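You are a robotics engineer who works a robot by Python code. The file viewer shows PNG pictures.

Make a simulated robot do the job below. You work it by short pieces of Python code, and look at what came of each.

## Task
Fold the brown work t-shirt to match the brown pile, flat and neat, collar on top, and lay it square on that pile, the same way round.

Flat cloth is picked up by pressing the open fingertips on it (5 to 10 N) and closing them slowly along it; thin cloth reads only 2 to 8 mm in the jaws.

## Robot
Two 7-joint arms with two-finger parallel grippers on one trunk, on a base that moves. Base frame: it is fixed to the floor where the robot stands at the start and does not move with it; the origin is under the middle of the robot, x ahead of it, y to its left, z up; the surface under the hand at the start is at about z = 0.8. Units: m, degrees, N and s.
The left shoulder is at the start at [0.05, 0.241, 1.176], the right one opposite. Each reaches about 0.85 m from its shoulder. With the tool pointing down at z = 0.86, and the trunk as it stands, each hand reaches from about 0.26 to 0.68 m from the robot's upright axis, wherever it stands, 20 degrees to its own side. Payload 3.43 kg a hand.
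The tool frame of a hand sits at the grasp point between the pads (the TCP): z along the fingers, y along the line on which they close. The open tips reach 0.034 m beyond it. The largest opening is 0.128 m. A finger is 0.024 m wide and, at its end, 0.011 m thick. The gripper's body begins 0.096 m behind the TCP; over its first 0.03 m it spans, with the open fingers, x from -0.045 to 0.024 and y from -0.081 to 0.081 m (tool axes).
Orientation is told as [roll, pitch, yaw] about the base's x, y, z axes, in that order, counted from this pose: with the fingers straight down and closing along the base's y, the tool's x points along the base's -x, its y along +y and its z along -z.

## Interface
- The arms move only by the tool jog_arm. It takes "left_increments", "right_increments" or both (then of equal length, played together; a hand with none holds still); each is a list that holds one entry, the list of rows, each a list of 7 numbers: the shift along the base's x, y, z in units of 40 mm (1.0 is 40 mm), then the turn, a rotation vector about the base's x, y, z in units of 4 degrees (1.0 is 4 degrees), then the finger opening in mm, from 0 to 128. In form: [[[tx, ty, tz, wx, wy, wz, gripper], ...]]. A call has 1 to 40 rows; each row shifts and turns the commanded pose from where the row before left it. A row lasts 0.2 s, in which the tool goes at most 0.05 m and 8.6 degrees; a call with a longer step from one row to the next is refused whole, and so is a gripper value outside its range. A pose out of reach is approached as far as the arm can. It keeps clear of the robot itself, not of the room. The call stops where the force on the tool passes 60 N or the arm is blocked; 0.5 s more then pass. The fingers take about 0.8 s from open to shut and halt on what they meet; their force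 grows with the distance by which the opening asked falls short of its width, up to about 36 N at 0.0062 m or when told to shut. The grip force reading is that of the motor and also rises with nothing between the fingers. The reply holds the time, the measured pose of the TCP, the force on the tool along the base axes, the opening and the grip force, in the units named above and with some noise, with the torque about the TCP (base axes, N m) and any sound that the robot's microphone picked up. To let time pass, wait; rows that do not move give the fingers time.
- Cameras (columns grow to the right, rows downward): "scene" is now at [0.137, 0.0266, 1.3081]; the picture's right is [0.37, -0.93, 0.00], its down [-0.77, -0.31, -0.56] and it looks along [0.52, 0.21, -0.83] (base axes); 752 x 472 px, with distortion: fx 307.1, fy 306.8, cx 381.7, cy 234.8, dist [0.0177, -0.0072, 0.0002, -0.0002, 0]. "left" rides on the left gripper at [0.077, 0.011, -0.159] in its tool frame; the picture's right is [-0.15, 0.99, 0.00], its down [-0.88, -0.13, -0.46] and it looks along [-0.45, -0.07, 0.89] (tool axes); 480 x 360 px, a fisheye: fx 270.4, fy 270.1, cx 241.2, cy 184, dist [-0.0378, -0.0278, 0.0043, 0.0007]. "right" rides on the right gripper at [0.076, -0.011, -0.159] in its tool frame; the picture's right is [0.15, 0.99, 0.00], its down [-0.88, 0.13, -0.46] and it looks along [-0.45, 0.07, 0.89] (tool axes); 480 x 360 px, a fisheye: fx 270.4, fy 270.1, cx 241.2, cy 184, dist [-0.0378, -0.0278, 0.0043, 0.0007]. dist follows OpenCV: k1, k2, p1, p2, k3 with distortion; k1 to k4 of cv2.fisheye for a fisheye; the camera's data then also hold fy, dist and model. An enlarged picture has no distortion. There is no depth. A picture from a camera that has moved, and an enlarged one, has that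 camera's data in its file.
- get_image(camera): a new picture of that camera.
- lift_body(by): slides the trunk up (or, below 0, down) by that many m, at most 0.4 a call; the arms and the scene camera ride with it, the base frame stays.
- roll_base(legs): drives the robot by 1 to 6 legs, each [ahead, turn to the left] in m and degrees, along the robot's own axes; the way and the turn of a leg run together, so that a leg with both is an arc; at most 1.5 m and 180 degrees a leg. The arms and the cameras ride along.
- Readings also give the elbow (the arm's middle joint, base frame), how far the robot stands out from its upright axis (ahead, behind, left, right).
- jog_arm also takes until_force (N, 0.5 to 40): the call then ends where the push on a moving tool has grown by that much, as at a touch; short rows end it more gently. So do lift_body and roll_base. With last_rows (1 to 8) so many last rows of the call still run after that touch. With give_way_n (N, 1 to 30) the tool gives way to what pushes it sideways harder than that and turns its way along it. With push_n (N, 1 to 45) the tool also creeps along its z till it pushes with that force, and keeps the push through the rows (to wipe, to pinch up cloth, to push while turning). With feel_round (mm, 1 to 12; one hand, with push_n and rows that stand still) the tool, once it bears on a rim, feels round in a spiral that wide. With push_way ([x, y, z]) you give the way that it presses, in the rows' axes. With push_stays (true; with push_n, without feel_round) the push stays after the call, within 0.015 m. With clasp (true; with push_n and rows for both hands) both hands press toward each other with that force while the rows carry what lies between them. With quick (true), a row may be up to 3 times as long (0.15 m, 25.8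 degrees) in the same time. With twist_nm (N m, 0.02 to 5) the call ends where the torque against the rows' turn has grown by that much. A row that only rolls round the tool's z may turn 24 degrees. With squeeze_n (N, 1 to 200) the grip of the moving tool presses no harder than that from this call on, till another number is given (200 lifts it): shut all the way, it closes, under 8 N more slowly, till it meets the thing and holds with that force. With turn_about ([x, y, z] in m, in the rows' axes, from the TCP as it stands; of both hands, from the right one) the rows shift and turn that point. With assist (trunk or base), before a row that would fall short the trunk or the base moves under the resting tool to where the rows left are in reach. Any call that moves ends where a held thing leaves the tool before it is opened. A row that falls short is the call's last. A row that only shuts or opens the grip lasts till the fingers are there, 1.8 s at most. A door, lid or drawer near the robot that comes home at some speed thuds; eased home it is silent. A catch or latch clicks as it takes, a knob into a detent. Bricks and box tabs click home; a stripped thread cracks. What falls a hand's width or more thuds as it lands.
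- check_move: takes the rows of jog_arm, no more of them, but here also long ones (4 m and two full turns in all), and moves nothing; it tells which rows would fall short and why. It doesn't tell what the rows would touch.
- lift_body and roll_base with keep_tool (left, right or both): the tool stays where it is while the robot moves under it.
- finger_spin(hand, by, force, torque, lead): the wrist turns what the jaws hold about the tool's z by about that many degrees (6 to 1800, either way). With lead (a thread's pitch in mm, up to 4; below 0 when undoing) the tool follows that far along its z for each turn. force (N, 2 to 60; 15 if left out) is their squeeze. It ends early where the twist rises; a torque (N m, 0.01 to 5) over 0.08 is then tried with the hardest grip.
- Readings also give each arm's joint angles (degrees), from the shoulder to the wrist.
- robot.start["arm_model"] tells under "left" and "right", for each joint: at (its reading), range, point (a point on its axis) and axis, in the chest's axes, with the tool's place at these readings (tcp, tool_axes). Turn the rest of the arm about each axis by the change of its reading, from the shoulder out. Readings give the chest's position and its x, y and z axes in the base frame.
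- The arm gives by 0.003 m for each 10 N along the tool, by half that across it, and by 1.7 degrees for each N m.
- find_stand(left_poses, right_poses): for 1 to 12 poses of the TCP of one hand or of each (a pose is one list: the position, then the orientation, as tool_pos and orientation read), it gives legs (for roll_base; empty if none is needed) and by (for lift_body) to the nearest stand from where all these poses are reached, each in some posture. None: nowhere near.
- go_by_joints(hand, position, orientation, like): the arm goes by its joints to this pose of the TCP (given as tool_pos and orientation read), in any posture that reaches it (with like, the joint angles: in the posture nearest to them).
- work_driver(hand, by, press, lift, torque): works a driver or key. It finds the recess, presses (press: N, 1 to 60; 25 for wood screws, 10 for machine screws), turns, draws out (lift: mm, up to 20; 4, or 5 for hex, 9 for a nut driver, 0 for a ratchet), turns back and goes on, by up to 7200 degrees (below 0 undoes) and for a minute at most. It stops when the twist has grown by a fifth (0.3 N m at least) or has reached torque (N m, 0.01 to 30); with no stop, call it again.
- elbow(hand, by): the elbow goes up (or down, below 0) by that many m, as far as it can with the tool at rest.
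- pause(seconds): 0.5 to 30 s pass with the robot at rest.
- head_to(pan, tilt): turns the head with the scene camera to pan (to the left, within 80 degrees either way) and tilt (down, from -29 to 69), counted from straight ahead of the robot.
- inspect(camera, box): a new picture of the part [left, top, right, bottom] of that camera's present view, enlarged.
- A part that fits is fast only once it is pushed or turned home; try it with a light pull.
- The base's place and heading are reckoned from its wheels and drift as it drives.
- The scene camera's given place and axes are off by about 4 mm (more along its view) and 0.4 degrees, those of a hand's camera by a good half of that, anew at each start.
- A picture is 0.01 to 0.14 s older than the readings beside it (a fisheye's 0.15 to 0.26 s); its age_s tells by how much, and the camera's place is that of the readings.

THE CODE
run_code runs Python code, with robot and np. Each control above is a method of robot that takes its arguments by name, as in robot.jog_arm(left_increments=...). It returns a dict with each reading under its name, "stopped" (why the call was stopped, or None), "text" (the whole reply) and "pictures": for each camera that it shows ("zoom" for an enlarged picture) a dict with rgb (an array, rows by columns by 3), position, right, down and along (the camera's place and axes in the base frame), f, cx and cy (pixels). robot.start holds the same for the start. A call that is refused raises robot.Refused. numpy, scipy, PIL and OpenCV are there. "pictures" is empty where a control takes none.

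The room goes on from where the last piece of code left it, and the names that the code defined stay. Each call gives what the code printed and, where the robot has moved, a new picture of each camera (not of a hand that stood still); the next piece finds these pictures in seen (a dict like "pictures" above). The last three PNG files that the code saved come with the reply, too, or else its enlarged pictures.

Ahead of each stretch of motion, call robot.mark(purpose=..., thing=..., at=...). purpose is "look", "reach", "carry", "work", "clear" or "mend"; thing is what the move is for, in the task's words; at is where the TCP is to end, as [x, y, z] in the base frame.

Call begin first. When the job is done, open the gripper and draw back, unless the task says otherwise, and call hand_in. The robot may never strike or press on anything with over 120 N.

Request:
begin()

```text
The code runs in /workdir/runs/start0.
time: 0.0
left_tool_pos: [0.2458, 0.181, 1.1366]
left_orientation: [-0.1, 0.1, 0.2]
left_ft_force: [0.0, 0.0, 0.0]
left_ft_torque: [0.0, 0.0, 0.0]
left_opening: 0.1281
left_grasp_force: 0.0
left_joint angles: [134.6, 52.1, -89.5, 132.1, -45.3, 97.2, -96.7]
left_elbow: [0.197, 0.473, 1.321]
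right_tool_pos: [0.3717, -0.0205, 1.0511]
right_orientation: [0.0, 0.0, 0.0]
right_ft_force: [0.0, 0.0, 0.0]
right_ft_torque: [0.0, 0.0, 0.0]
right_opening: 0.1281
right_grasp_force: 0.1
right_joint angles: [103.2, 17.8, -83.6, 104.4, -75.2, 96.8, -91.9]
right_elbow: [0.343, -0.317, 1.246]
trunk travel left (down, up): [-0.347, 0.054]
robot x, y, heading: [-0.0014, -0.0028, 0.3]
stands out: [0.42, 0.28, 0.53, 0.37]
chest position: [0.0, -0.0, 1.1757]
chest axes: [[1.0, 0.0, 0.0], [0.0, 1.0, 0.0], [0.0, 0.0, 1.0]]
head pan, tilt: [21.7, 55.7]
at 0 s; pictures: scene, right, left
```

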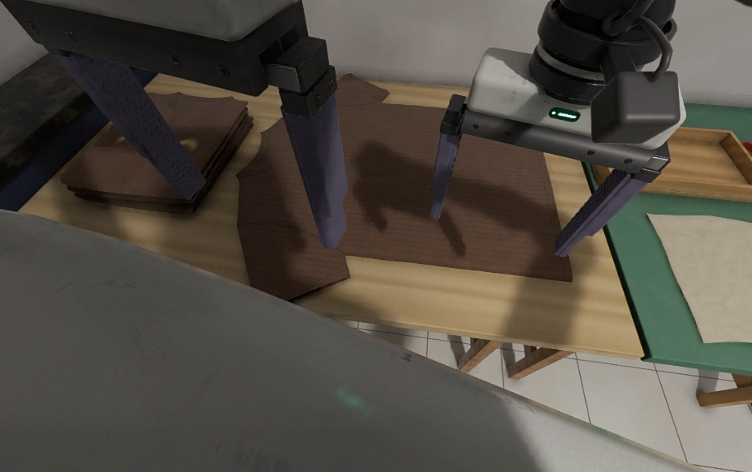

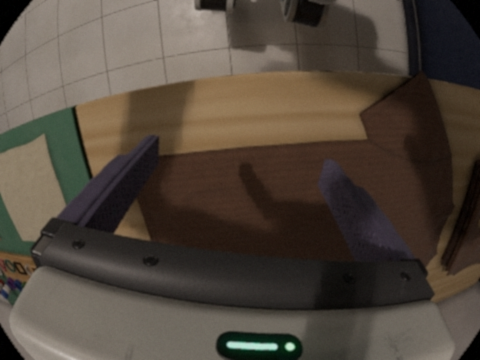

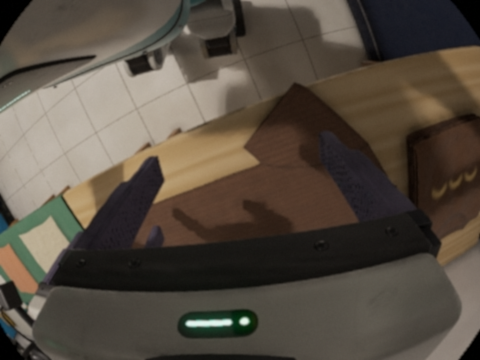

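```python
import json, os
print(robot.start.keys())
for k,v in robot.start.items():
    if k not in ('pictures','text'): print(k, v)
for k,p in robot.start['pictures'].items():
    print(k, {a:(b if a!='rgb' else b.shape) for a,b in p.items()})
print([m for m in dir(robot) if not m.startswith('_')])
r=robot.inspect(camera='scene', box=[30,60,290,230])
r2=robot.inspect(camera='left', box=[360,90,480,260])
r3=robot.inspect(camera='scene', box=[220,50,620,320])
```

```text
dict_keys(['stopped', 'text', 'time', 'left_tool_pos', 'left_orientation', 'left_ft_force', 'left_ft_torque', 'left_opening', 'left_grasp_force', 'left_joint angles', 'left_elbow', 'right_tool_pos', 'right_orientation', 'right_ft_force', 'right_ft_torque', 'right_opening', 'right_grasp_force', 'right_joint angles', 'right_elbow', 'trunk travel left (down, up)', 'robot x, y, heading', 'stands out', 'chest position', 'chest axes', 'head pan, tilt', 'pictures', 'arm_model'])
stopped None
time 0.0
left_tool_pos [0.2458, 0.181, 1.1366]
left_orientation [-0.1, 0.1, 0.2]
left_ft_force [0.0, 0.0, 0.0]
left_ft_torque [0.0, 0.0, 0.0]
left_opening 0.1281
left_grasp_force 0.0
left_joint angles [134.6, 52.1, -89.5, 132.1, -45.3, 97.2, -96.7]
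left_elbow [0.197, 0.473, 1.321]
right_tool_pos [0.3717, -0.0205, 1.0511]
right_orientation [0.0, 0.0, 0.0]
right_ft_force [0.0, 0.0, 0.0]
right_ft_torque [0.0, 0.0, 0.0]
right_opening 0.1281
right_grasp_force 0.1
right_joint angles [103.2, 17.8, -83.6, 104.4, -75.2, 96.8, -91.9]
right_elbow [0.343, -0.317, 1.246]
trunk travel left (down, up) [-0.347, 0.054]
robot x, y, heading [-0.0014, -0.0028, 0.3]
stands out [0.42, 0.28, 0.53, 0.37]
chest position [0.0, -0.0, 1.1757]
chest axes [[1.0, 0.0, 0.0], [0.0, 1.0, 0.0], [0.0, 0.0, 1.0]]
head pan, tilt [21.7, 55.7]
arm_model {'left': {'at': [134.65, 52.1, -89.52, 132.1, -45.32, 97.16, -96.72], 'range': [[-66.0, 170.0], [-23.0, 147.0], [-147.0, 147.0], [2.0, 144.0], [-164.0, 164.0], [-115.0, 115.0], [-172.0, 172.0]], 'point': [[0.05, 0.1768, 0.0], [0.05, 0.2412, 0.0], [0.0906, 0.3145, 0.0401], [0.1966, 0.4735, 0.145], [0.222, 0.3824, 0.1711], [0.2463, 0.1815, 0.1969], [0.2462, 0.1814, 0.1419]], 'axis': [[0.0, -1.0, 0.0], [-0.7027, 0.0, 0.7115], [-0.4371, -0.7891, -0.4317], [0.7074, -0.0052, -0.7068], [-0.1191, 0.9848, -0.1264], [0.9928, 0.1198, -0.0021], [0.0018, 0.002, 1.0]], 'slides': [False, False, False, False, False, False, False], 'tcp': [0.2458, 0.181, -0.0391], 'tool_axes': [[-1.0, -0.0028, 0.0019], [-0.0028, 1.0, -0.002], [-0.0018, -0.002, -1.0]]}, 'right': {'at': [103.15, 17.78, -83.58, 104.36, -75.19, 96.83, -91.86], 'range': [[-66.0, 170.0], [-23.0, 147.0], [-147.0, 147.0], [2.0, 144.0], [-164.0, 164.0], [-115.0, 115.0], [-172.0, 172.0]], 'point': [[0.05, -0.1767, 0.0], [0.05, -0.2411, 0.0], [0.1362, -0.2695, 0.0201], [0.3429, -0.3169, 0.0707], [0.3652, -0.2228, 0.0872], [0.3716, -0.0204, 0.1114], [0.3717, -0.0204, 0.0564]], 'axis': [[0.0, -1.0, 0.0], [0.2275, 0.0, -0.9738], [0.9273, -0.3054, 0.2167], [-0.2594, -0.1065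, 0.9599], [0.0316, 0.9924, 0.1187], [-0.9995, 0.0319, -0.0002], [0.0001, -0.0004, -1.0]], 'slides': [False, False, False, False, False, False, False], 'tcp': [0.3717, -0.0205, -0.1246], 'tool_axes': [[-1.0, -0.0007, -0.0001], [-0.0007, 1.0, -0.0004], [0.0001, -0.0004, -1.0]]}}
scene {'position': array([0.137 , 0.0266, 1.3081]), 'right': array([ 0.3701, -0.929 ,  0.    ]), 'down': array([-0.7678, -0.3059, -0.5629]), 'along': array([ 0.5229,  0.2083, -0.8265]), 'f': 307.1, 'cx': 381.7, 'cy': 234.8, 'fy': 306.8, 'dist': array([ 0.0177, -0.0072,  0.0002, -0.0002,  0.    ]), 'model': 'radial', 'age_s': 0.026, 'rgb': (472, 752, 3)}
right {'position': array([ 0.2957, -0.032 ,  1.2099]), 'right': array([-1.473e-01,  9.891e-01,  7.000e-04]), 'down': array([0.8799, 0.1307, 0.4568]), 'along': array([ 0.4517,  0.068 , -0.8896]), 'f': 270.4, 'cx': 241.2, 'cy': 184.0, 'fy': 270.1, 'dist': array([-0.0378, -0.0278,  0.0043,  0.0007]), 'model': 'fisheye', 'age_s': 0.214, 'rgb': (360, 480, 3)}
left {'position': array([0.1701, 0.1922, 1.2965]), 'right': array([ 1.436e-01,  9.896e-01, -6.000e-04]), 'down': array([ 0.8813, -0.1276,  0.4549]), 'along': array([ 0.4501, -0.0659, -0.8905]), 'f': 270.4, 'cx': 241.2, 'cy': 184.0, 'fy': 270.1, 'dist': array([-0.0378, -0.0278,  0.0043,  0.0007]), 'model': 'fisheye', 'age_s': 0.208, 'rgb': (360, 480, 3)}
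['Refused', 'start']
at 0 s; pictures: 002_zoom.png, 003_zoom.png, 004_zoom.png
```

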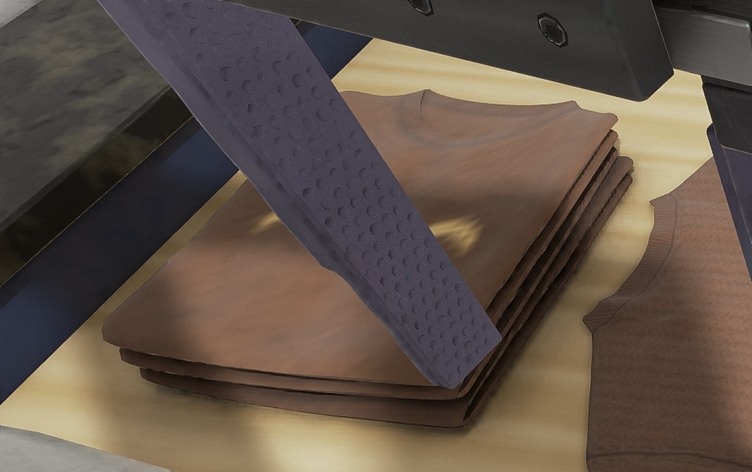

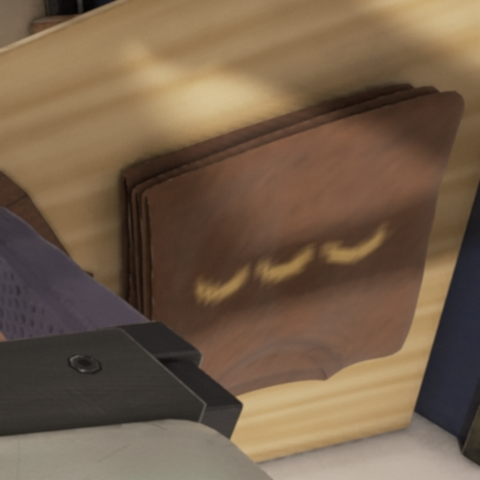

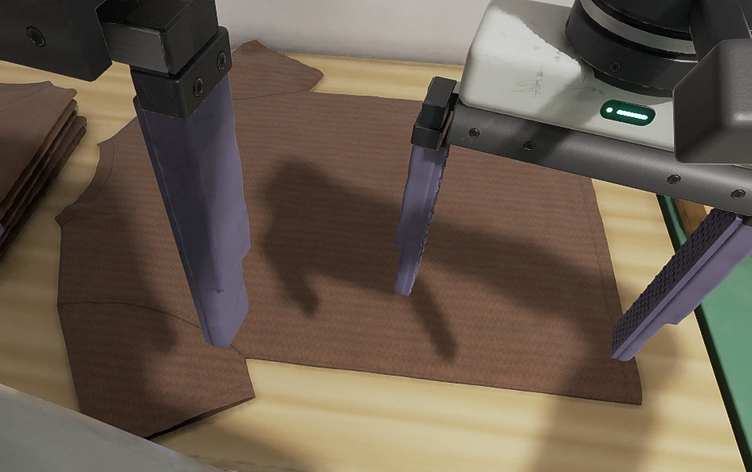

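```python
import cv2
from PIL import Image, ImageDraw
def proj(p, P):
    P=np.asarray(P,float); d=P-p['position']
    x=d@p['right']; y=d@p['down']; z=d@p['along']
    fx=p['f']; fy=p.get('fy',fx); dist=p.get('dist'); model=p.get('model')
    if model=='fisheye':
        r=np.hypot(x,y); th=np.arctan2(r,z)
        thd=th*(1+dist[0]*th**2+dist[1]*th**4+dist[2]*th**6+dist[3]*th**8)
        s=thd/np.maximum(r,1e-9); u=x*s; v=y*s
        ok=th<1.35
    else:
        ok=z>0.01
        z=np.maximum(z,1e-3)
        u=x/z; v=y/z
        if dist is not None and model=='radial':
            r2=u*u+v*v; ok=ok&(r2<3.2)
            k=1+dist[0]*r2+dist[1]*r2**2+dist[4]*r2**3
            u,v=u*k+2*dist[2]*u*v+dist[3]*(r2+2*u*u), v*k+dist[2]*(r2+2*v*v)+2*dist[3]*u*v
    U=fx*u+p['cx']; V=fy*v+p['cy']
    return np.where(ok,U,-1e4),np.where(ok,V,-1e4)
def ray(p,u,v):
    fx=p['f']; fy=p.get('fy',fx); dist=p.get('dist'); model=p.get('model')
    K=np.array([[fx,0,p['cx']],[0,fy,p['cy']],[0,0,1.]])
    pt=np.array([[[u,v]]],float)
    if model=='fisheye': q=cv2.fisheye.undistortPoints(pt,K,np.array(dist,float))[0,0]
    elif model=='radial': q=cv2.undistortPoints(pt,K,np.array(dist,float))[0,0]
    else: q=np.array([(u-p['cx'])/fx,(v-p['cy'])/fy])
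    d=q[0]*p['right']+q[1]*p['down']+p['along']
    return d/np.linalg.norm(d)
def hit(p,u,v,z=0.8):
    d=ray(p,u,v); t=(z-p['position'][2])/d[2]
    return p['position']+t*d
def tri(obs):
    A=np.zeros((3,3)); b=np.zeros(3)
    for p,u,v in obs:
        d=ray(p,u,v); M=np.eye(3)-np.outer(d,d); A+=M; b+=M@p['position']
    X=np.linalg.solve(A,b)
    return X,[float(np.linalg.norm(np.cross(X-p['position'],ray(p,u,v)))) for p,u,v in obs]
def ortho(p,z=0.8,xr=(0.1,0.95),yr=(-0.4,0.9),res=0.001,grid=0.05,gain=1.5,name=None):
    xs=np.arange(xr[1],xr[0],-res); ys=np.arange(yr[1],yr[0],-res)
    X,Y=np.meshgrid(xs,ys,indexing='ij')
    U,V=proj(p,np.stack([X,Y,np.full_like(X,z)],-1))
    im=cv2.remap(np.ascontiguousarray(p['rgb']),U.astype(np.float32),V.astype(np.float32),cv2.INTER_CUBIC)
    im=np.clip(im.astype(float)*gain,0,255).astype(np.uint8)
    if grid:
        ov=im.copy()
        for x in np.arange(np.ceil(xr[0]/grid)*grid,xr[1],grid):
            r=int(round((xr[1]-x)/res)); cv2.line(ov,(0,r),(im.shape[1],r),(0,255,255),1)
        for y in np.arange(np.ceil(yr[0]/grid)*grid,yr[1],grid):
            c=int(round((yr[1]-y)/res)); cv2.line(ov,(c,0),(c,im.shape[0]),(0,255,255),1)
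        im=cv2.addWeighted(ov,0.25,im,0.75,0)
        for x in np.arange(np.ceil(xr[0]/grid)*grid,xr[1],grid):
            r=int(round((xr[1]-x)/res)); cv2.putText(im,'%.2f'%x,(2,r-2),0,0.4,(255,255,0),1)
        for y in np.arange(np.ceil(yr[0]/grid)*grid,yr[1],grid):
            c=int(round((yr[1]-y)/res)); cv2.putText(im,'%.2f'%y,(c+2,12),0,0.4,(255,255,0),1)
    if name: Image.fromarray(im).save(name)
    return im
S0=robot.start['pictures']
for k in S0: ortho(S0[k],name='o_%s.png'%k)
Z1,Z2,Z3=r['pictures']['zoom'],r2['pictures']['zoom'],r3['pictures']['zoom']
print({a:b for a,b in Z1.items() if a!='rgb'})
```

```text
{'position': array([0.137 , 0.0266, 1.3081]), 'right': array([ 0.3701, -0.929 ,  0.    ]), 'down': array([-0.7678, -0.3059, -0.5629]), 'along': array([ 0.5229,  0.2083, -0.8265]), 'f': 856.3, 'cx': 988.3, 'cy': 485.0, 'age_s': 0.026}
at 0 s; pictures: o_scene.png, o_right.png, o_left.png
```

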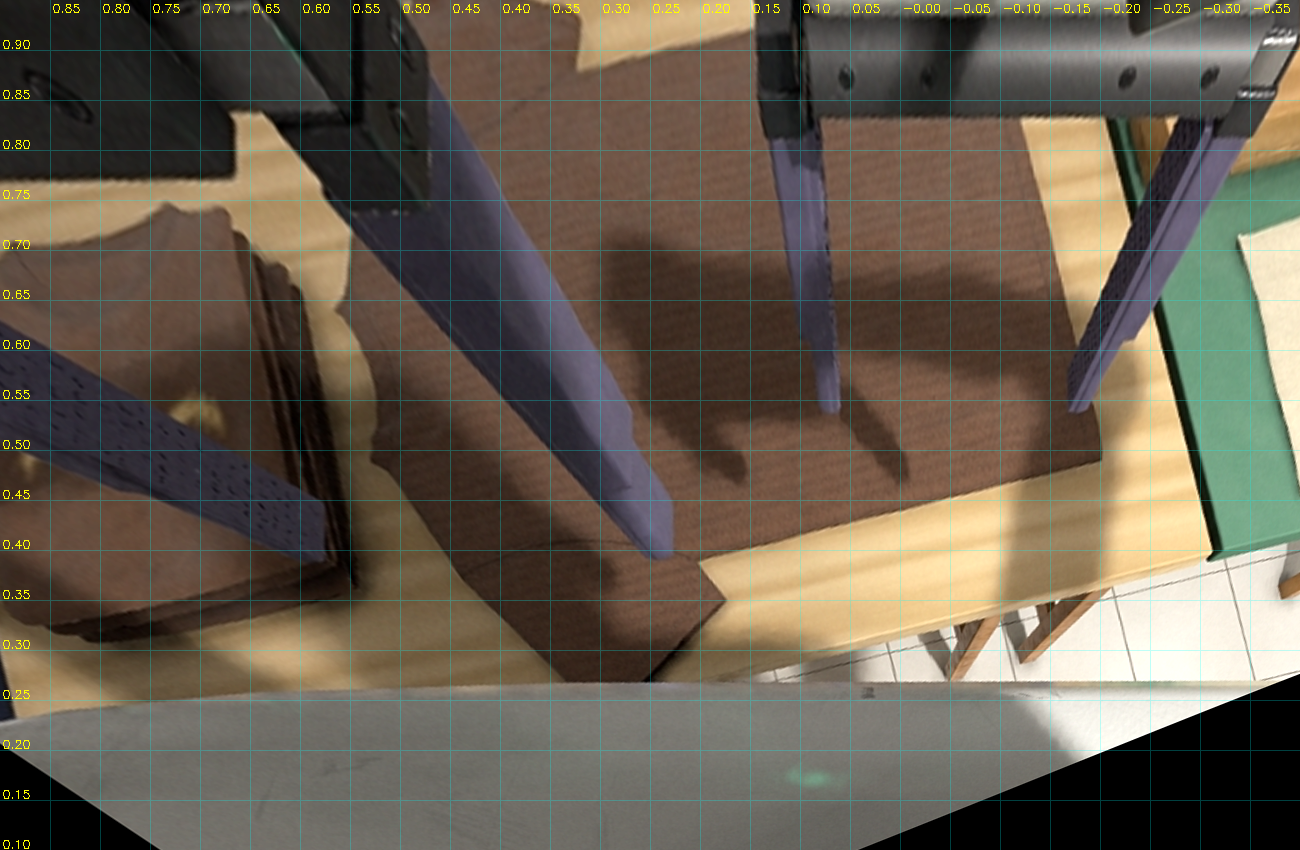

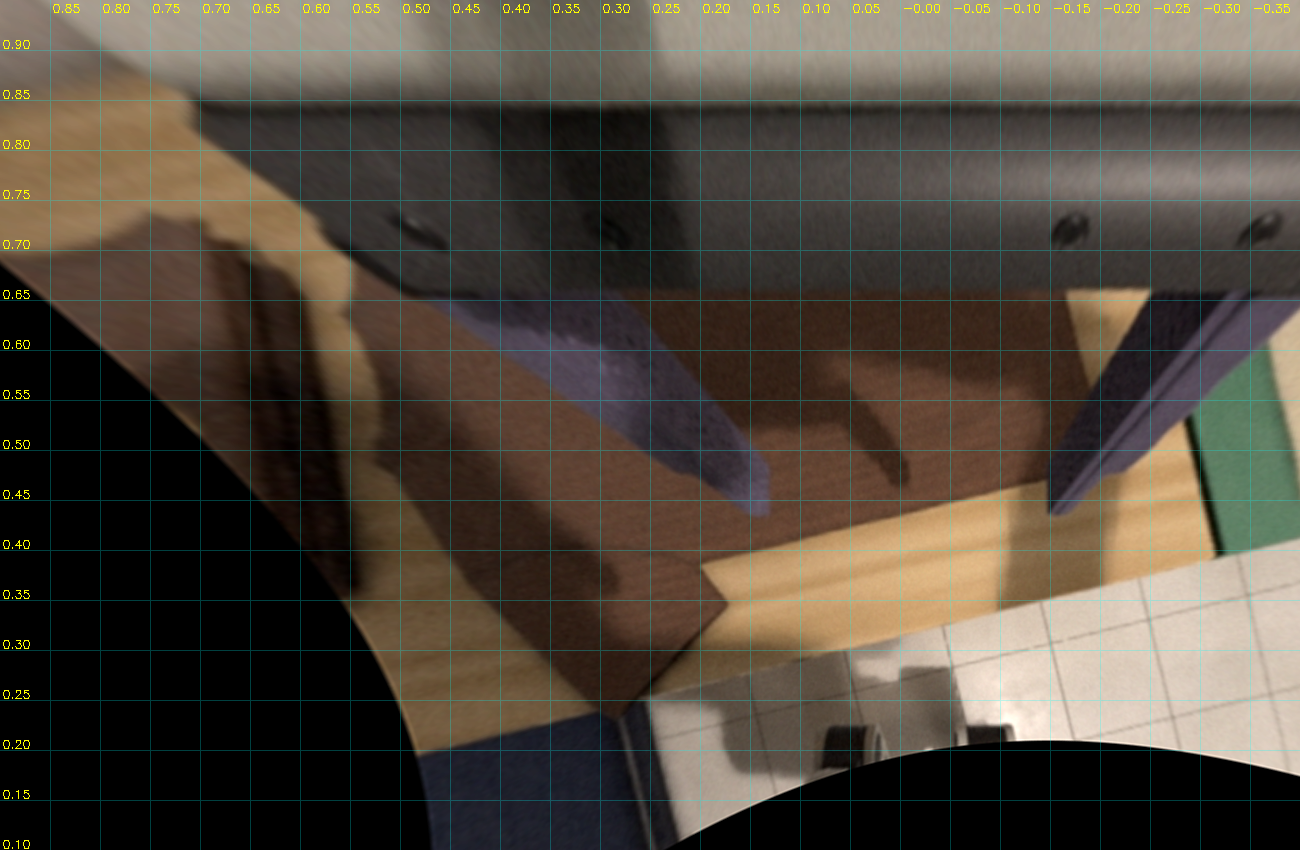

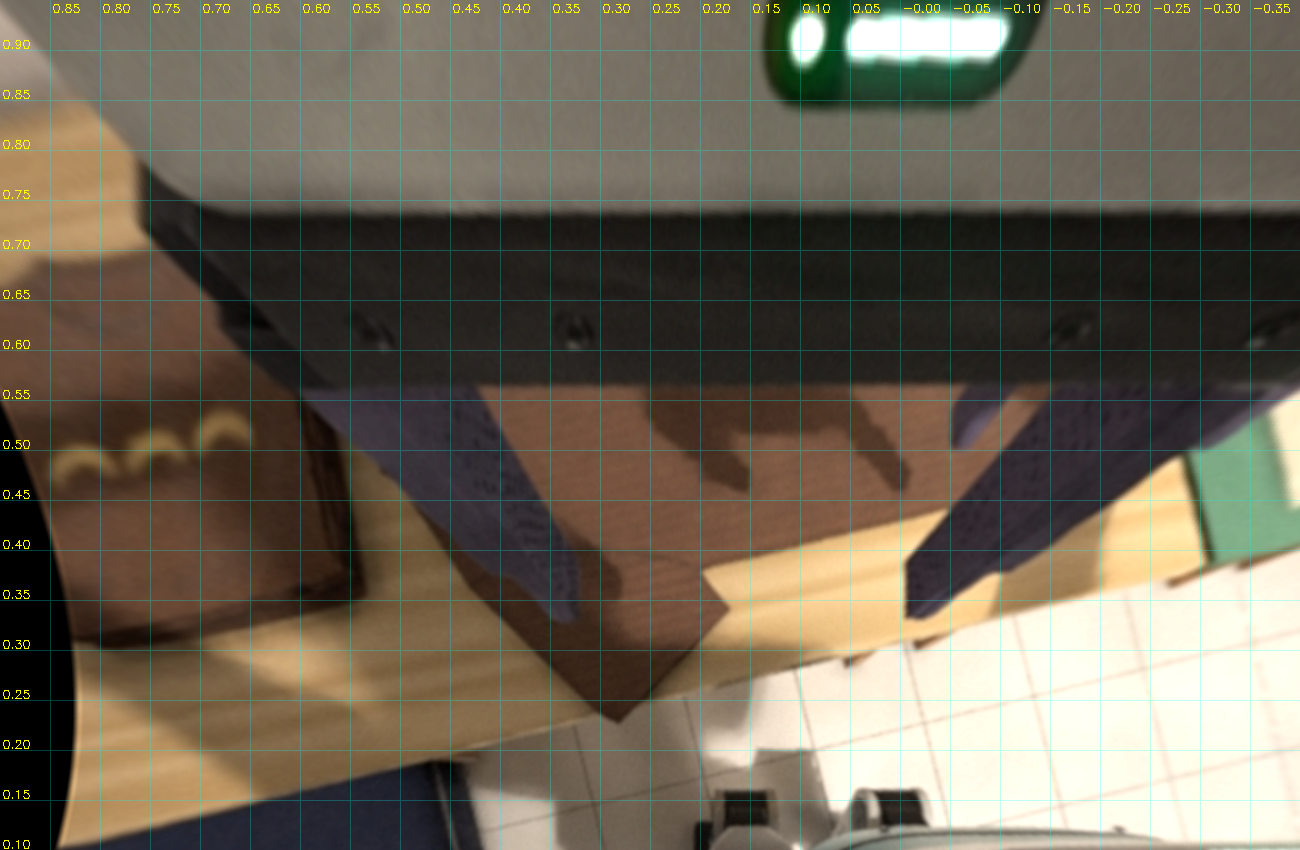

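```python
Z4=robot.inspect(camera='right', box=[400,140,480,290])['pictures']['zoom']
Z5=robot.inspect(camera='scene', box=[170,80,300,220])['pictures']['zoom']
Z6=robot.inspect(camera='scene', box=[50,140,210,230])['pictures']['zoom']
print(tri([(Z1,104,338),(Z2,462,95)]))
print(tri([(Z1,428,90),(Z2,326,380)]))
```

```text
(array([0.30814897, 0.79647351, 0.84766696]), [0.0007684842095495002, 0.0007684842095494354])
(array([0.65252426, 0.80695766, 0.84472453]), [0.002379629251434151, 0.002379629251434359])
at 0 s; pictures: 005_zoom.png, 006_zoom.png, 007_zoom.png
```

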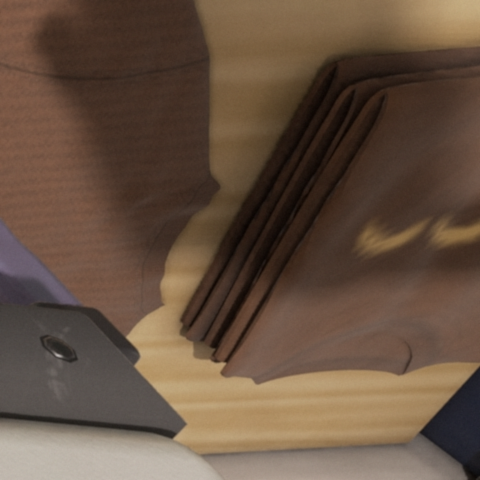

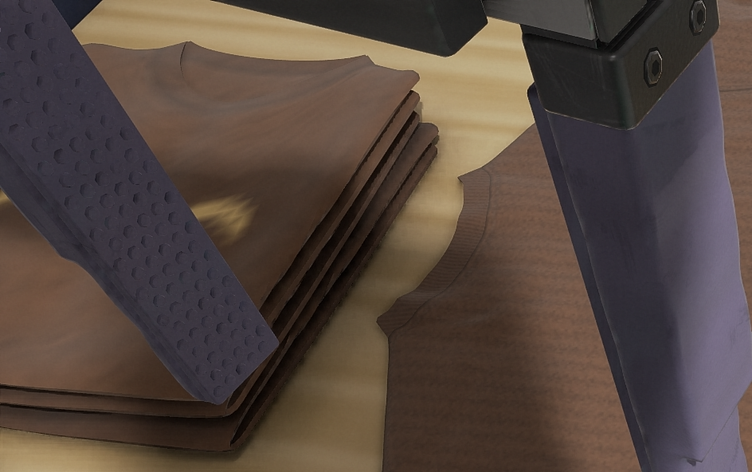

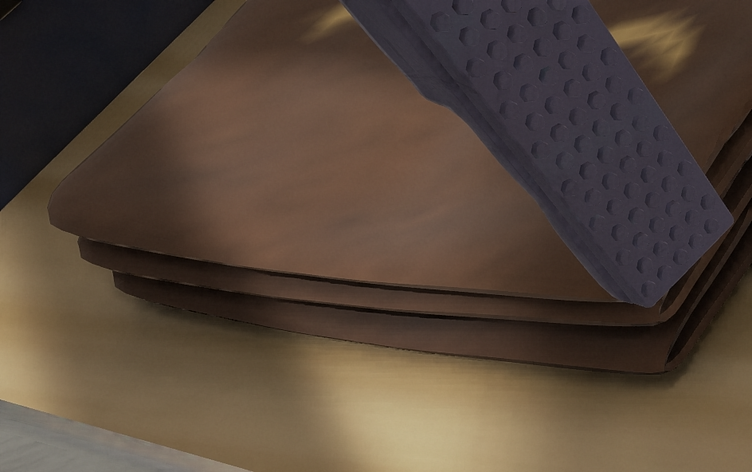

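```python
TH=np.radians(13.7)
Uax=np.array([np.cos(TH),np.sin(TH),0]); Vax=np.array([-np.sin(TH),np.cos(TH),0])
def uv(P): P=np.asarray(P); return np.array([P@Uax,P@Vax,P[2]])
def xyz(u,v,z): return u*Uax+v*Vax+np.array([0,0,z])
np.set_printoptions(precision=4,suppress=True)
for n,o in dict(farR=[(Z5,418,74),(Z4,222,374)],colR=[(Z5,366,56),(Z4,257,383)],colL=[(Z5,189,42),(Z4,405,373),(Z2,326,380)],nearR=[(Z4,383,92),(Z2,146,192)],nearL=[(Z6,48,215),(Z2,463,95)],
   shirtcolN=[(Z5,377,320),(Z4,220,186)],shirtcolF=[(Z5,458,178),(Z4,163,305)]).items():
    X,e=tri(o); print(n,X,uv(X),np.round(e,4))
print('farL',uv(hit(Z2,404,350,0.846)))
for n,(a,b) in dict(hemN=(642,404),armpitN=(246,358),cuffNin=(255,398),shN=(58,303),colN=(55,218),colF=(98,144),tipF=(255,40),cuffFin=(324,76),armpitF=(309,91),hemedge=(591,180),faredge=(415,99)).items():
    print(n,uv(hit(Z3,a,b,0.802)))
def ortho_t(p,z=0.8,ur=(0.2,1.15),vr=(-0.45,0.85),res=0.001,grid=0.05,gain=1.5,name=None,marks=()):
    us=np.arange(ur[1],ur[0],-res); vs=np.arange(vr[1],vr[0],-res)
    A,B=np.meshgrid(us,vs,indexing='ij')
    P=A[...,None]*Uax+B[...,None]*Vax+np.array([0,0,z])
    U,V=proj(p,P)
    im=cv2.remap(np.ascontiguousarray(p['rgb']),U.astype(np.float32),V.astype(np.float32),cv2.INTER_CUBIC)
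    im=np.clip(im.astype(float)*gain,0,255).astype(np.uint8)
    if grid:
        ov=im.copy()
        for x in np.arange(np.ceil(ur[0]/grid)*grid,ur[1],grid):
            r=int(round((ur[1]-x)/res)); cv2.line(ov,(0,r),(im.shape[1],r),(0,255,255),1)
        for y in np.arange(np.ceil(vr[0]/grid)*grid,vr[1],grid):
            c=int(round((vr[1]-y)/res)); cv2.line(ov,(c,0),(c,im.shape[0]),(0,255,255),1)
        im=cv2.addWeighted(ov,0.2,im,0.8,0)
        for x in np.arange(np.ceil(ur[0]/grid)*grid,ur[1],grid):
            r=int(round((ur[1]-x)/res)); cv2.putText(im,'%.2f'%x,(2,r-2),0,0.4,(255,255,0),1)
        for y in np.arange(np.ceil(vr[0]/grid)*grid,vr[1],grid):
            c=int(round((vr[1]-y)/res)); cv2.putText(im,'%.2f'%y,(c+2,12),0,0.4,(255,255,0),1)
    for m in marks:
        cv2.circle(im,(int((vr[1]-m[1])/res),int((ur[1]-m[0])/res)),4,(255,0,0),1)
    if name: Image.fromarray(im).save(name)
    return im
ortho_t(S0['scene'],z=0.802,name='t_scene.png')
ortho_t(Z2,z=0.846,ur=(0.4,0.9),vr=(0.35,0.85),res=0.0007,gain=1,name='t_pile.png');
```

```text
farR [0.676  0.6051 0.8531] [0.8001 0.4278 0.8531] [0.0006 0.0006]
colR [0.6965 0.6737 0.8407] [0.8363 0.4895 0.8407] [0.0003 0.0003]
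colL [0.6515 0.8053 0.8464] [0.8237 0.6281 0.8464] [0.0021 0.0007 0.0028]
nearR [0.3654 0.5324 0.8453] [0.4811 0.4307 0.8453] [0.0028 0.0028]
nearL [0.3052 0.7817 0.8592] [0.4816 0.6872 0.8592] [0.0012 0.0012]
shirtcolN [0.4862 0.5246 0.8026] [0.5966 0.3945 0.8026] [0.0006 0.0006]
shirtcolF [0.6392 0.5659 0.7983] [0.7551 0.3984 0.7983] [0.0002 0.0002]
farL [0.8026 0.709  0.846 ]
hemN [ 0.4276 -0.3122  0.802 ]
armpitN [0.4244 0.1036 0.802 ]
cuffNin [0.3786 0.0845 0.802 ]
shN [0.4667 0.3361 0.802 ]
colN [0.5979 0.3953 0.802 ]
colF [0.7513 0.3939 0.802 ]
tipF [1.0662 0.2218 0.802 ]
cuffFin [0.972  0.0868 0.802 ]
armpitF [0.9265 0.1055 0.802 ]
hemedge [ 0.7719 -0.3119  0.802 ]
faredge [ 0.9285 -0.0641  0.802 ]
at 0 s; pictures: t_scene.png, t_pile.png
```

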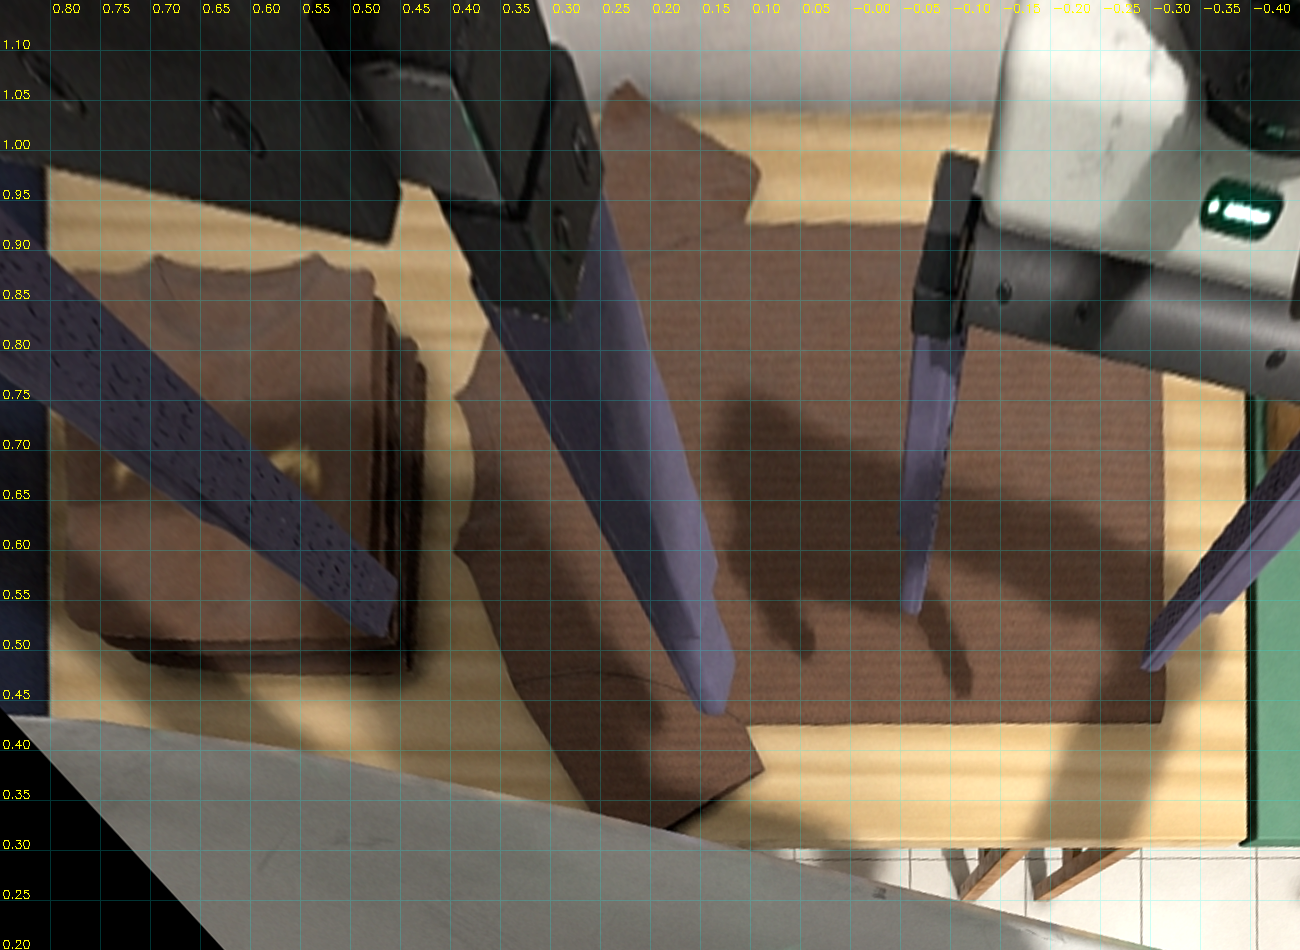

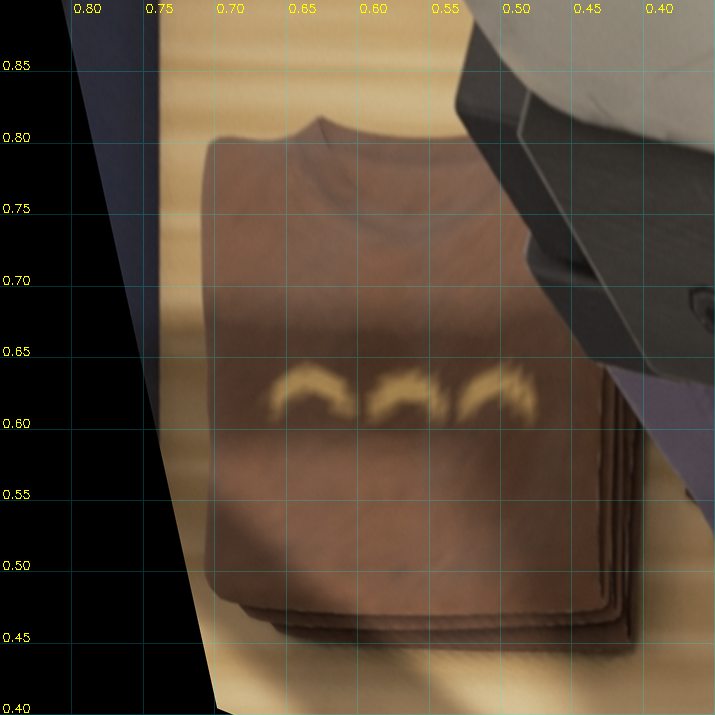

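```python
from scipy.spatial.transform import Rotation as Rot, Slerp
from scipy.interpolate import PchipInterpolator
R0=np.diag([-1.,1,-1])
last=robot.start
OPEN={'left':128.,'right':128.}
def Rof(o): return Rot.from_euler('xyz',o,degrees=True)
def ori(yaw,tv=0,tu=0):
    # yaw in the table frame; tv>0: fingers point to +u ; tu>0: fingers point to +v
    return Rot.from_rotvec(np.radians(tu)*Uax)*Rot.from_rotvec(-np.radians(tv)*Vax)*Rot.from_euler('z',yaw+np.degrees(TH),degrees=True)
def zdir(R): return R.apply([0,0,-1.])
def pose(h): return np.array(last[h+'_tool_pos']),Rof(last[h+'_orientation'])
def tip(h):
    p,R=pose(h); return uv(p+0.034*zdir(R))
def W(u,v,z,R,g):   # waypoint given by the finger tips' place in the table frame
    return (xyz(u,v,z)-0.034*zdir(R),R,g)
def rows_for(h,wps,ns,start=None):
    p0,r0=pose(h) if start is None else start
    P=[p0]+[w[0] for w in wps]; Rs=[r0]+[w[1] for w in wps]; G=[OPEN[h]]+[w[2] for w in wps]
    t=np.concatenate([[0],np.cumsum(ns)]); tt=np.arange(t[-1]+1)
    Pi=PchipInterpolator(t,np.array(P))(tt) if len(t)>2 else np.array([np.interp(tt,t,np.array(P)[:,k]) for k in range(3)]).T
    Ri=Slerp(t,Rot.concatenate(Rs))(tt); Gi=np.interp(tt,t,G)
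    out=[]
    for i in range(1,len(tt)):
        out.append([*((Pi[i]-Pi[i-1])/0.04),*(np.degrees((Ri[i]*Ri[i-1].inv()).as_rotvec())/4),float(Gi[i])])
    out=np.array(out)
    assert np.linalg.norm(out[:,:3],axis=1).max()*0.04<0.0495,('step',np.linalg.norm(out[:,:3],axis=1)*0.04)
    assert np.linalg.norm(out[:,3:6],axis=1).max()*4<8.55,('turn',np.linalg.norm(out[:,3:6],axis=1)*4)
    return out.tolist()
def show(r=None):
    r=r or last
    print('t',r['time'],'stopped',r['stopped'],'base',r['robot x, y, heading'],'chest',r['chest position'])
    for h in ('left','right'):
        if h+'_tool_pos' in r:
            print(h,'tip',tip(h),'ori',r[h+'_orientation'],'F',r[h+'_ft_force'],'open',r[h+'_opening'],'gf',r[h+'_grasp_force'],'q',r[h+'_joint angles'])
def upd(r):
    global last
    last={**last,**r}; show(); return r
def args(L,R,ns):
    a={}
    if L: a['left_increments']=[rows_for('left',L,ns)]
    if R: a['right_increments']=[rows_for('right',R,ns)]
    return a
def chk(L,R,ns):
    r=robot.check_move(**args(L,R,ns)); print(r['text']); return r
def go(L,R,ns,**kw):
    r=robot.jog_arm(**args(L,R,ns),**kw)
    if L: OPEN['left']=L[-1][2]
    if R: OPEN['right']=R[-1][2]
    return upd(r)
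def P6(w): return [*map(float,w[0]),*map(float,w[1].as_euler('xyz',degrees=True))]
Lp=[W(0.345,0.212,0.8,ori(90),0),W(0.29,0.212,1.07,ori(90),0),W(0.51,0.212,0.83,ori(90,-25),0)]
Rp=[W(0.44,-0.29,0.8,ori(-90),0),W(0.29,-0.29,0.93,ori(-90),0),W(0.42,-0.29,0.83,ori(-90,-35),0)]
print(robot.find_stand(left_poses=[P6(w) for w in Lp],right_poses=[P6(w) for w in Rp])['text'])
chk(Lp,Rp,[14,10,12]);
```

```text
legs: [[0.075, 0.0], [0.0, 15.0]]
by: -0.2
Traceback (most recent call last):
  File "code5", line 55, in <module>
    chk(Lp,Rp,[14,10,12]);
    ~~~^^^^^^^^^^^^^^^^^^
  File "code5", line 45, in chk
    r=robot.check_move(**args(L,R,ns)); print(r['text']); return r
                         ~~~~^^^^^^^^
  File "code5", line 41, in args
    if L: a['left_increments']=[rows_for('left',L,ns)]
                                ~~~~~~~~^^^^^^^^^^^^^
  File "code5", line 27, in rows_for
    assert np.linalg.norm(out[:,:3],axis=1).max()*0.04<0.0495,('step',np.linalg.norm(out[:,:3],axis=1)*0.04)
           ^^^^^^^^^^^^^^^^^^^^^^^^^^^^^^^^^^^^^^^^^^^^^^^^^^
AssertionError: ('step', array([0.0497, 0.0448, 0.0402, 0.0357, 0.0315, 0.0274, 0.0236, 0.0199,
       0.0164, 0.013 , 0.0099, 0.0069, 0.004 , 0.0013, 0.0077, 0.0209,
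       0.0309, 0.0375, 0.0408, 0.0408, 0.0375, 0.0309, 0.0209, 0.0077,
       0.0024, 0.0072, 0.012 , 0.0167, 0.0213, 0.0259, 0.0306, 0.0352,
       0.0399, 0.0446, 0.0494, 0.0543]))
at 0 s; pictures: scene
```

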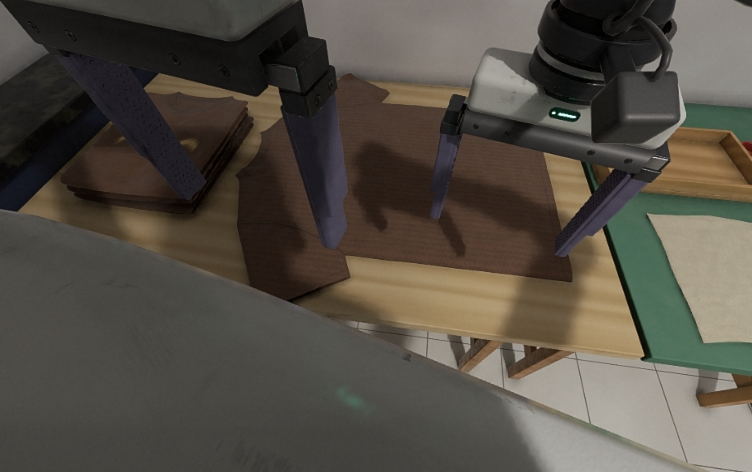

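```python
from scipy.interpolate import CubicHermiteSpline
from scipy.optimize import least_squares
def rows_for(h,wps,ns,start=None,strict=True):
    p0,r0=pose(h) if start is None else start
    P=np.array([p0]+[w[0] for w in wps]); Rs=[r0]+[w[1] for w in wps]; G=[OPEN[h]]+[w[2] for w in wps]
    t=np.concatenate([[0],np.cumsum(ns)]).astype(float); tt=np.arange(t[-1]+1)
    Q=np.array([uv(p) for p in P])
    D=PchipInterpolator(t,Q).derivative()(t) if len(t)>2 else np.zeros_like(Q)
    D[0]=0.4*(Q[1]-Q[0])/(t[1]-t[0]); D[-1]=0.3*(Q[-1]-Q[-2])/(t[-1]-t[-2])
    Pi=np.array([xyz(*q) for q in CubicHermiteSpline(t,Q,D)(tt)])
    Ri=Slerp(t,Rot.concatenate(Rs))(tt); Gi=np.interp(tt,t,G)
    out=np.array([[*((Pi[i]-Pi[i-1])/0.04),*(np.degrees((Ri[i]*Ri[i-1].inv()).as_rotvec())/4),float(Gi[i])] for i in range(1,len(tt))])
    if strict:
        assert np.linalg.norm(out[:,:3],axis=1).max()*0.04<0.0495,('step',np.linalg.norm(out[:,:3],axis=1)*0.04)
        assert np.linalg.norm(out[:,3:6],axis=1).max()*4<8.55,('turn',np.linalg.norm(out[:,3:6],axis=1)*4)
    return out.tolist()
AM=robot.start['arm_model']
def fk(h,q):
    m=AM[h]; R=np.eye(3); t=np.zeros(3); pts=[]
    for i in range(7):
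        a=np.array(m['axis'][i]); a=a/np.linalg.norm(a); p=np.array(m['point'][i])
        pts.append(R@p+t)
        Ri=cv2.Rodrigues(a*np.radians(q[i]-m['at'][i]))[0]
        t=t+R@(p-Ri@p); R=R@Ri
    return R@np.array(m['tcp'])+t, R@np.array(m['tool_axes']).T, np.array(pts)
def ik(h,w,base,q0=None,tries=4):
    # base=(u,v,heading in table frame,chest z)
    B=Rot.from_euler('z',base[2]+np.degrees(TH),degrees=True).as_matrix(); c=xyz(base[0],base[1],base[3])
    p=B.T@(w[0]-c); Rt=B.T@w[1].as_matrix()@R0
    rg=np.array(AM[h]['range']); lo=rg[:,0]+2; hi=rg[:,1]-2
    if q0 is None: q0=np.array(last[h+'_joint angles'])
    q0=np.clip(q0,lo+.1,hi-.1)
    def f(q):
        P,R,_=fk(h,q); return np.concatenate([(P-p)*1000,Rot.from_matrix(R@Rt.T).as_rotvec()*200,(q-q0)*0.003])
    best=None; rng=np.random.default_rng(0)
    for k in range(tries):
        s=least_squares(f,q0 if k==0 else np.clip(q0+rng.normal(0,35,7),lo+.1,hi-.1),bounds=(lo,hi),max_nfev=60)
        e=np.linalg.norm(s.fun[:6])
        if best is None or e<best[0]-0.3: best=(e,s.x)
        if e<1: break
    pts=fk(h,best[1])[2]
    return best[0],best[1],np.array([uv(B@x+c) for x in pts])
def test(h,wps,base,q=None):
    for w in wps:
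        e,q,pts=ik(h,w,base,q); print(h,uv(w[0]+0.034*zdir(w[1])),'err %.1f'%e,np.round(q),'elbow',np.round(pts[3],2))
    return q
for b in [(0,0,0,1.176),(0.03,0,0,1.176)]:
    print(b); test('left',Lp,b); test('right',Rp,b)
```

```text
(0, 0, 0, 1.176)
left [0.345 0.212 0.8  ] err 0.0 [  91.   53. -114.  126. -103.   71.  -16.] elbow [0.25 0.48 1.17]
left [0.29  0.212 1.07 ] err 0.0 [124.  58. -90. 130. -57. 100. -14.] elbow [0.2  0.49 1.28]
left [0.51  0.212 0.83 ] err 0.0 [  85.   17. -105.   42.  -71.   99.  -66.] elbow [0.35 0.31 1.15]
right [ 0.44 -0.29  0.8 ] err 0.0 [ 81.  58. -98. 104. -99.  76. -42.] elbow [ 0.23 -0.49  1.15]
right [ 0.29 -0.29  0.93] err 0.0 [ 94.  79. -88. 140. -85.  93. -29.] elbow [ 0.13 -0.54  1.18]
right [ 0.42 -0.29  0.83] err 0.0 [ 78.  36. -93.  63. -78. 108. -62.] elbow [ 0.31 -0.41  1.12]
(0.03, 0, 0, 1.176)
left [0.345 0.212 0.8  ] err 0.0 [  89.   56. -114.  132. -107.   72.  -11.] elbow [0.27 0.49 1.17]
left [0.29  0.212 1.07 ] err 0.0 [124.  59. -86. 136. -53. 100. -10.] elbow [0.22 0.5  1.28]
left [0.51  0.212 0.83 ] err 0.0 [  85.   25. -103.   57.  -72.   97.  -58.] elbow [0.37 0.35 1.15]
right [ 0.44 -0.29  0.8 ] err 0.0 [  81.   61.  -99.  111. -101.   76.  -39.] elbow [ 0.24 -0.5   1.15]
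right [ 0.29 -0.29  0.93] err 12.7 [ 39.  74. -28. 142. -86. 108. -28.] elbow [ 0.15 -0.54  1.11]
right [ 0.42 -0.29  0.83] err 0.0 [ 69.  41. -78.  74. -86. 113. -55.] elbow [ 0.31 -0.43  1.09]
at 0 s; pictures: none, as the robot has not moved
```

```python
robot.mark(purpose='reach',thing='near sleeve and hem corner of the brown t-shirt',at=list(map(float,W(0.347,0.21,0.835,ori(90),0)[0])))
upd(robot.roll_base(legs=[[0,13.4]]))
L=[W(0.347,0.21,0.84,ori(90),54)]; R=[W(0.44,-0.29,0.84,ori(-90),48)]
c=chk(L,R,[13]); print({k:v for k,v in c.items() if k not in('pictures','text')})
```

```text
t 1.5 stopped None base [0.0002, -0.0005, 13.5] chest [-0.0001, 0.0002, 1.1757]
left tip [0.2463 0.1807 1.1025] ori [-0.1, 0.1, 13.8] F [0.2, -0.3, 1.4] open 0.1281 gf 0.1 q [134.6, 52.1, -89.5, 132.1, -45.3, 97.2, -96.7]
right tip [ 0.3718 -0.0211  1.0172] ori [0.0, 0.0, 13.6] F [-0.6, 0.4, 1.4] open 0.1281 gf 0.0 q [103.1, 17.8, -83.6, 104.3, -75.2, 96.8, -91.9]
every row is in reach
{'stopped': None, 'every row is in reach': ''}
at 2 s; pictures: scene, right, left
```

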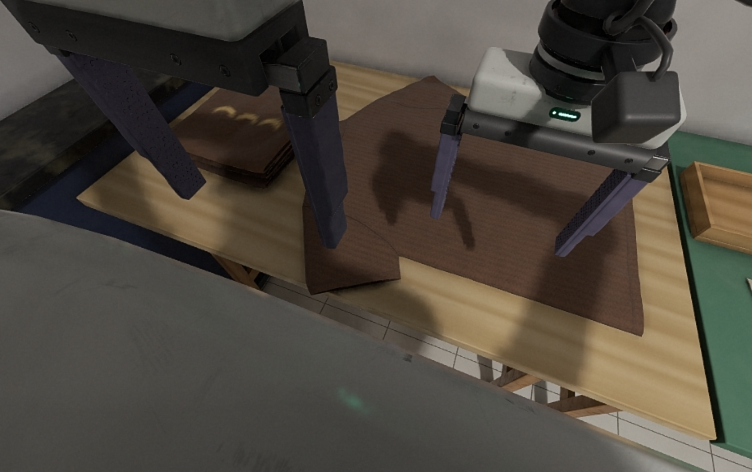

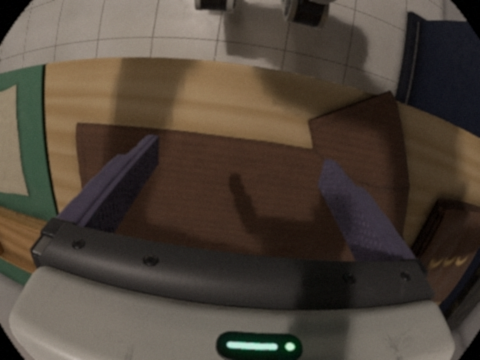

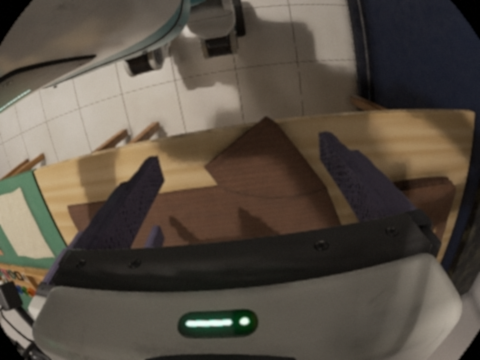

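```python
S1=dict(seen)
ortho_t(S1['scene'],z=0.802,name='t_scene.png')
ortho_t(S1['right'],z=0.802,ur=(0.2,0.6),vr=(-0.45,0.5),res=0.0008,name='t_right.png')
Z7=robot.inspect(camera='scene', box=[285,190,435,310])['pictures']['zoom']
Image.fromarray(Z7['rgb']).save('z7.png')
```

```text
at 2 s; pictures: t_scene.png, t_right.png, z7.png
```

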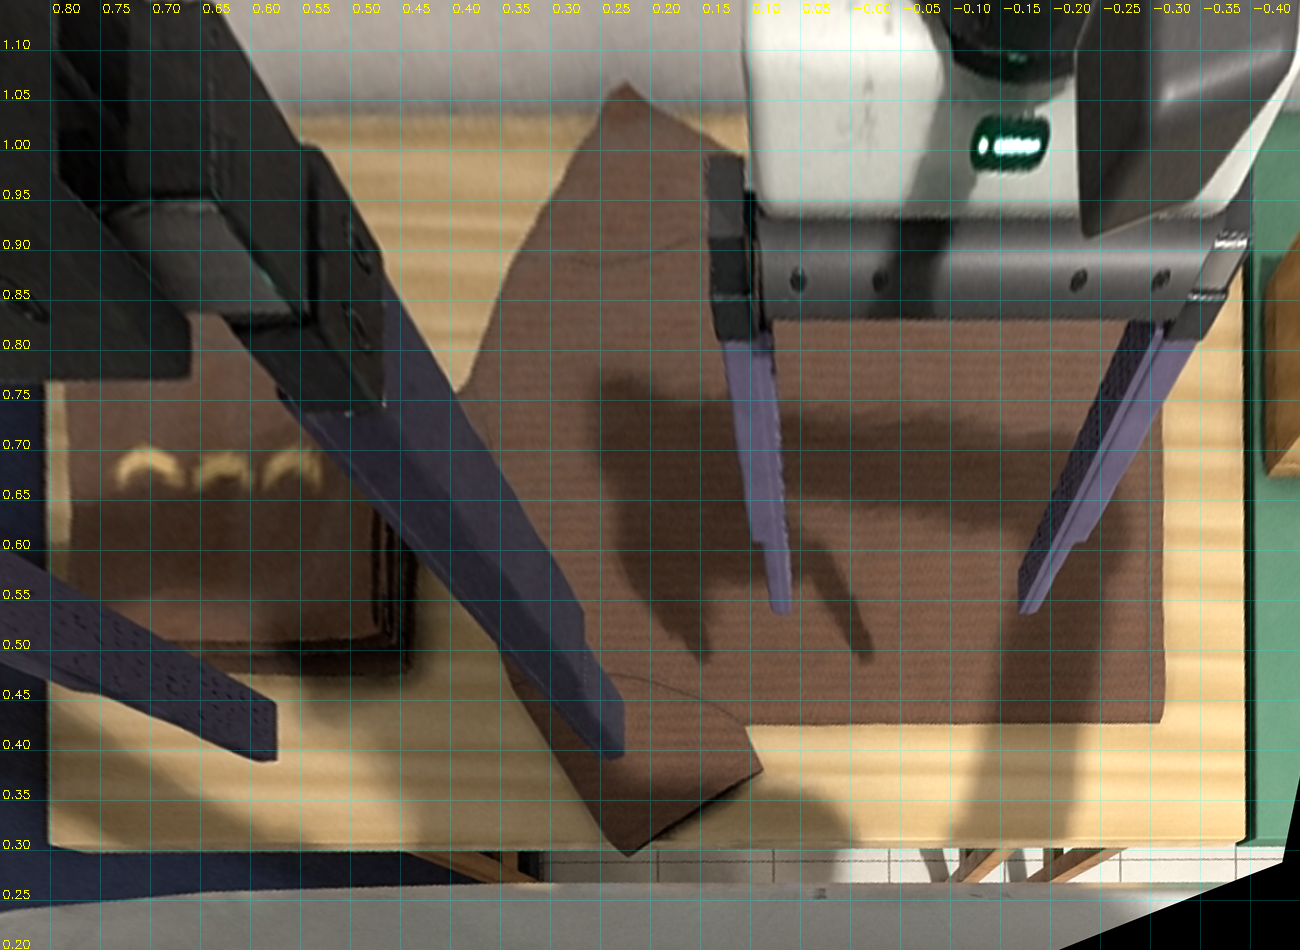

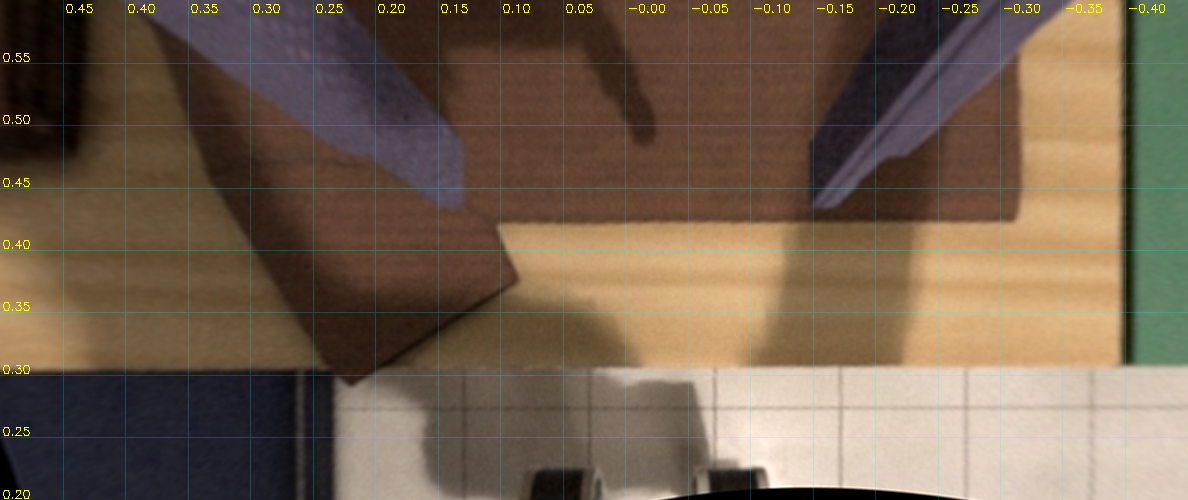

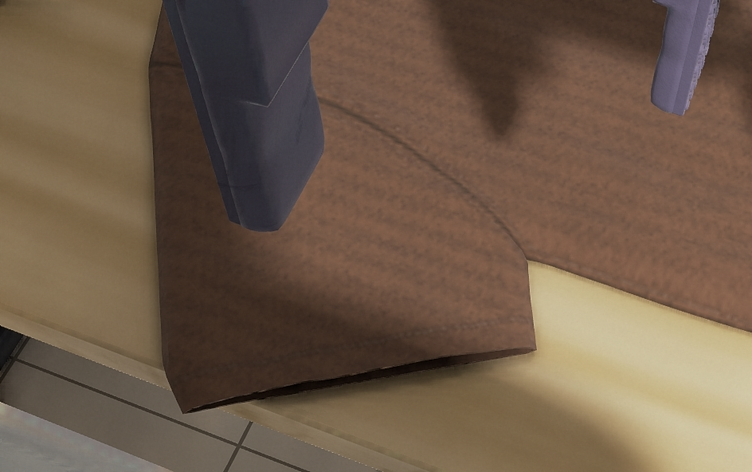

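```python
L=[W(0.357,0.213,0.825,ori(90),64)]; R=[W(0.444,-0.29,0.825,ori(-90),60)]
robot.mark(purpose='reach',thing='near sleeve and hem corner of the brown t-shirt',at=list(map(float,L[0][0])))
go(L,R,[13]);
```

```text
t 4.6 stopped None base [0.0003, -0.0005, 13.5] chest [0.0, 0.0001, 1.1748]
left tip [0.3575 0.2136 0.8249] ori [0.1, -0.1, 103.9] F [0.1, -1.3, 0.1] open 0.0638 gf 0.0 q [104.7, 50.3, -123.9, 124.6, -95.0, 66.4, -17.1]
right tip [ 0.4444 -0.2902  0.8252] ori [-0.3, 0.1, -76.6] F [-0.1, -0.3, 0.5] open 0.0603 gf 0.1 q [85.4, 57.5, -98.7, 104.1, -95.2, 78.5, -42.6]
at 5 s; pictures: scene, right, left
```

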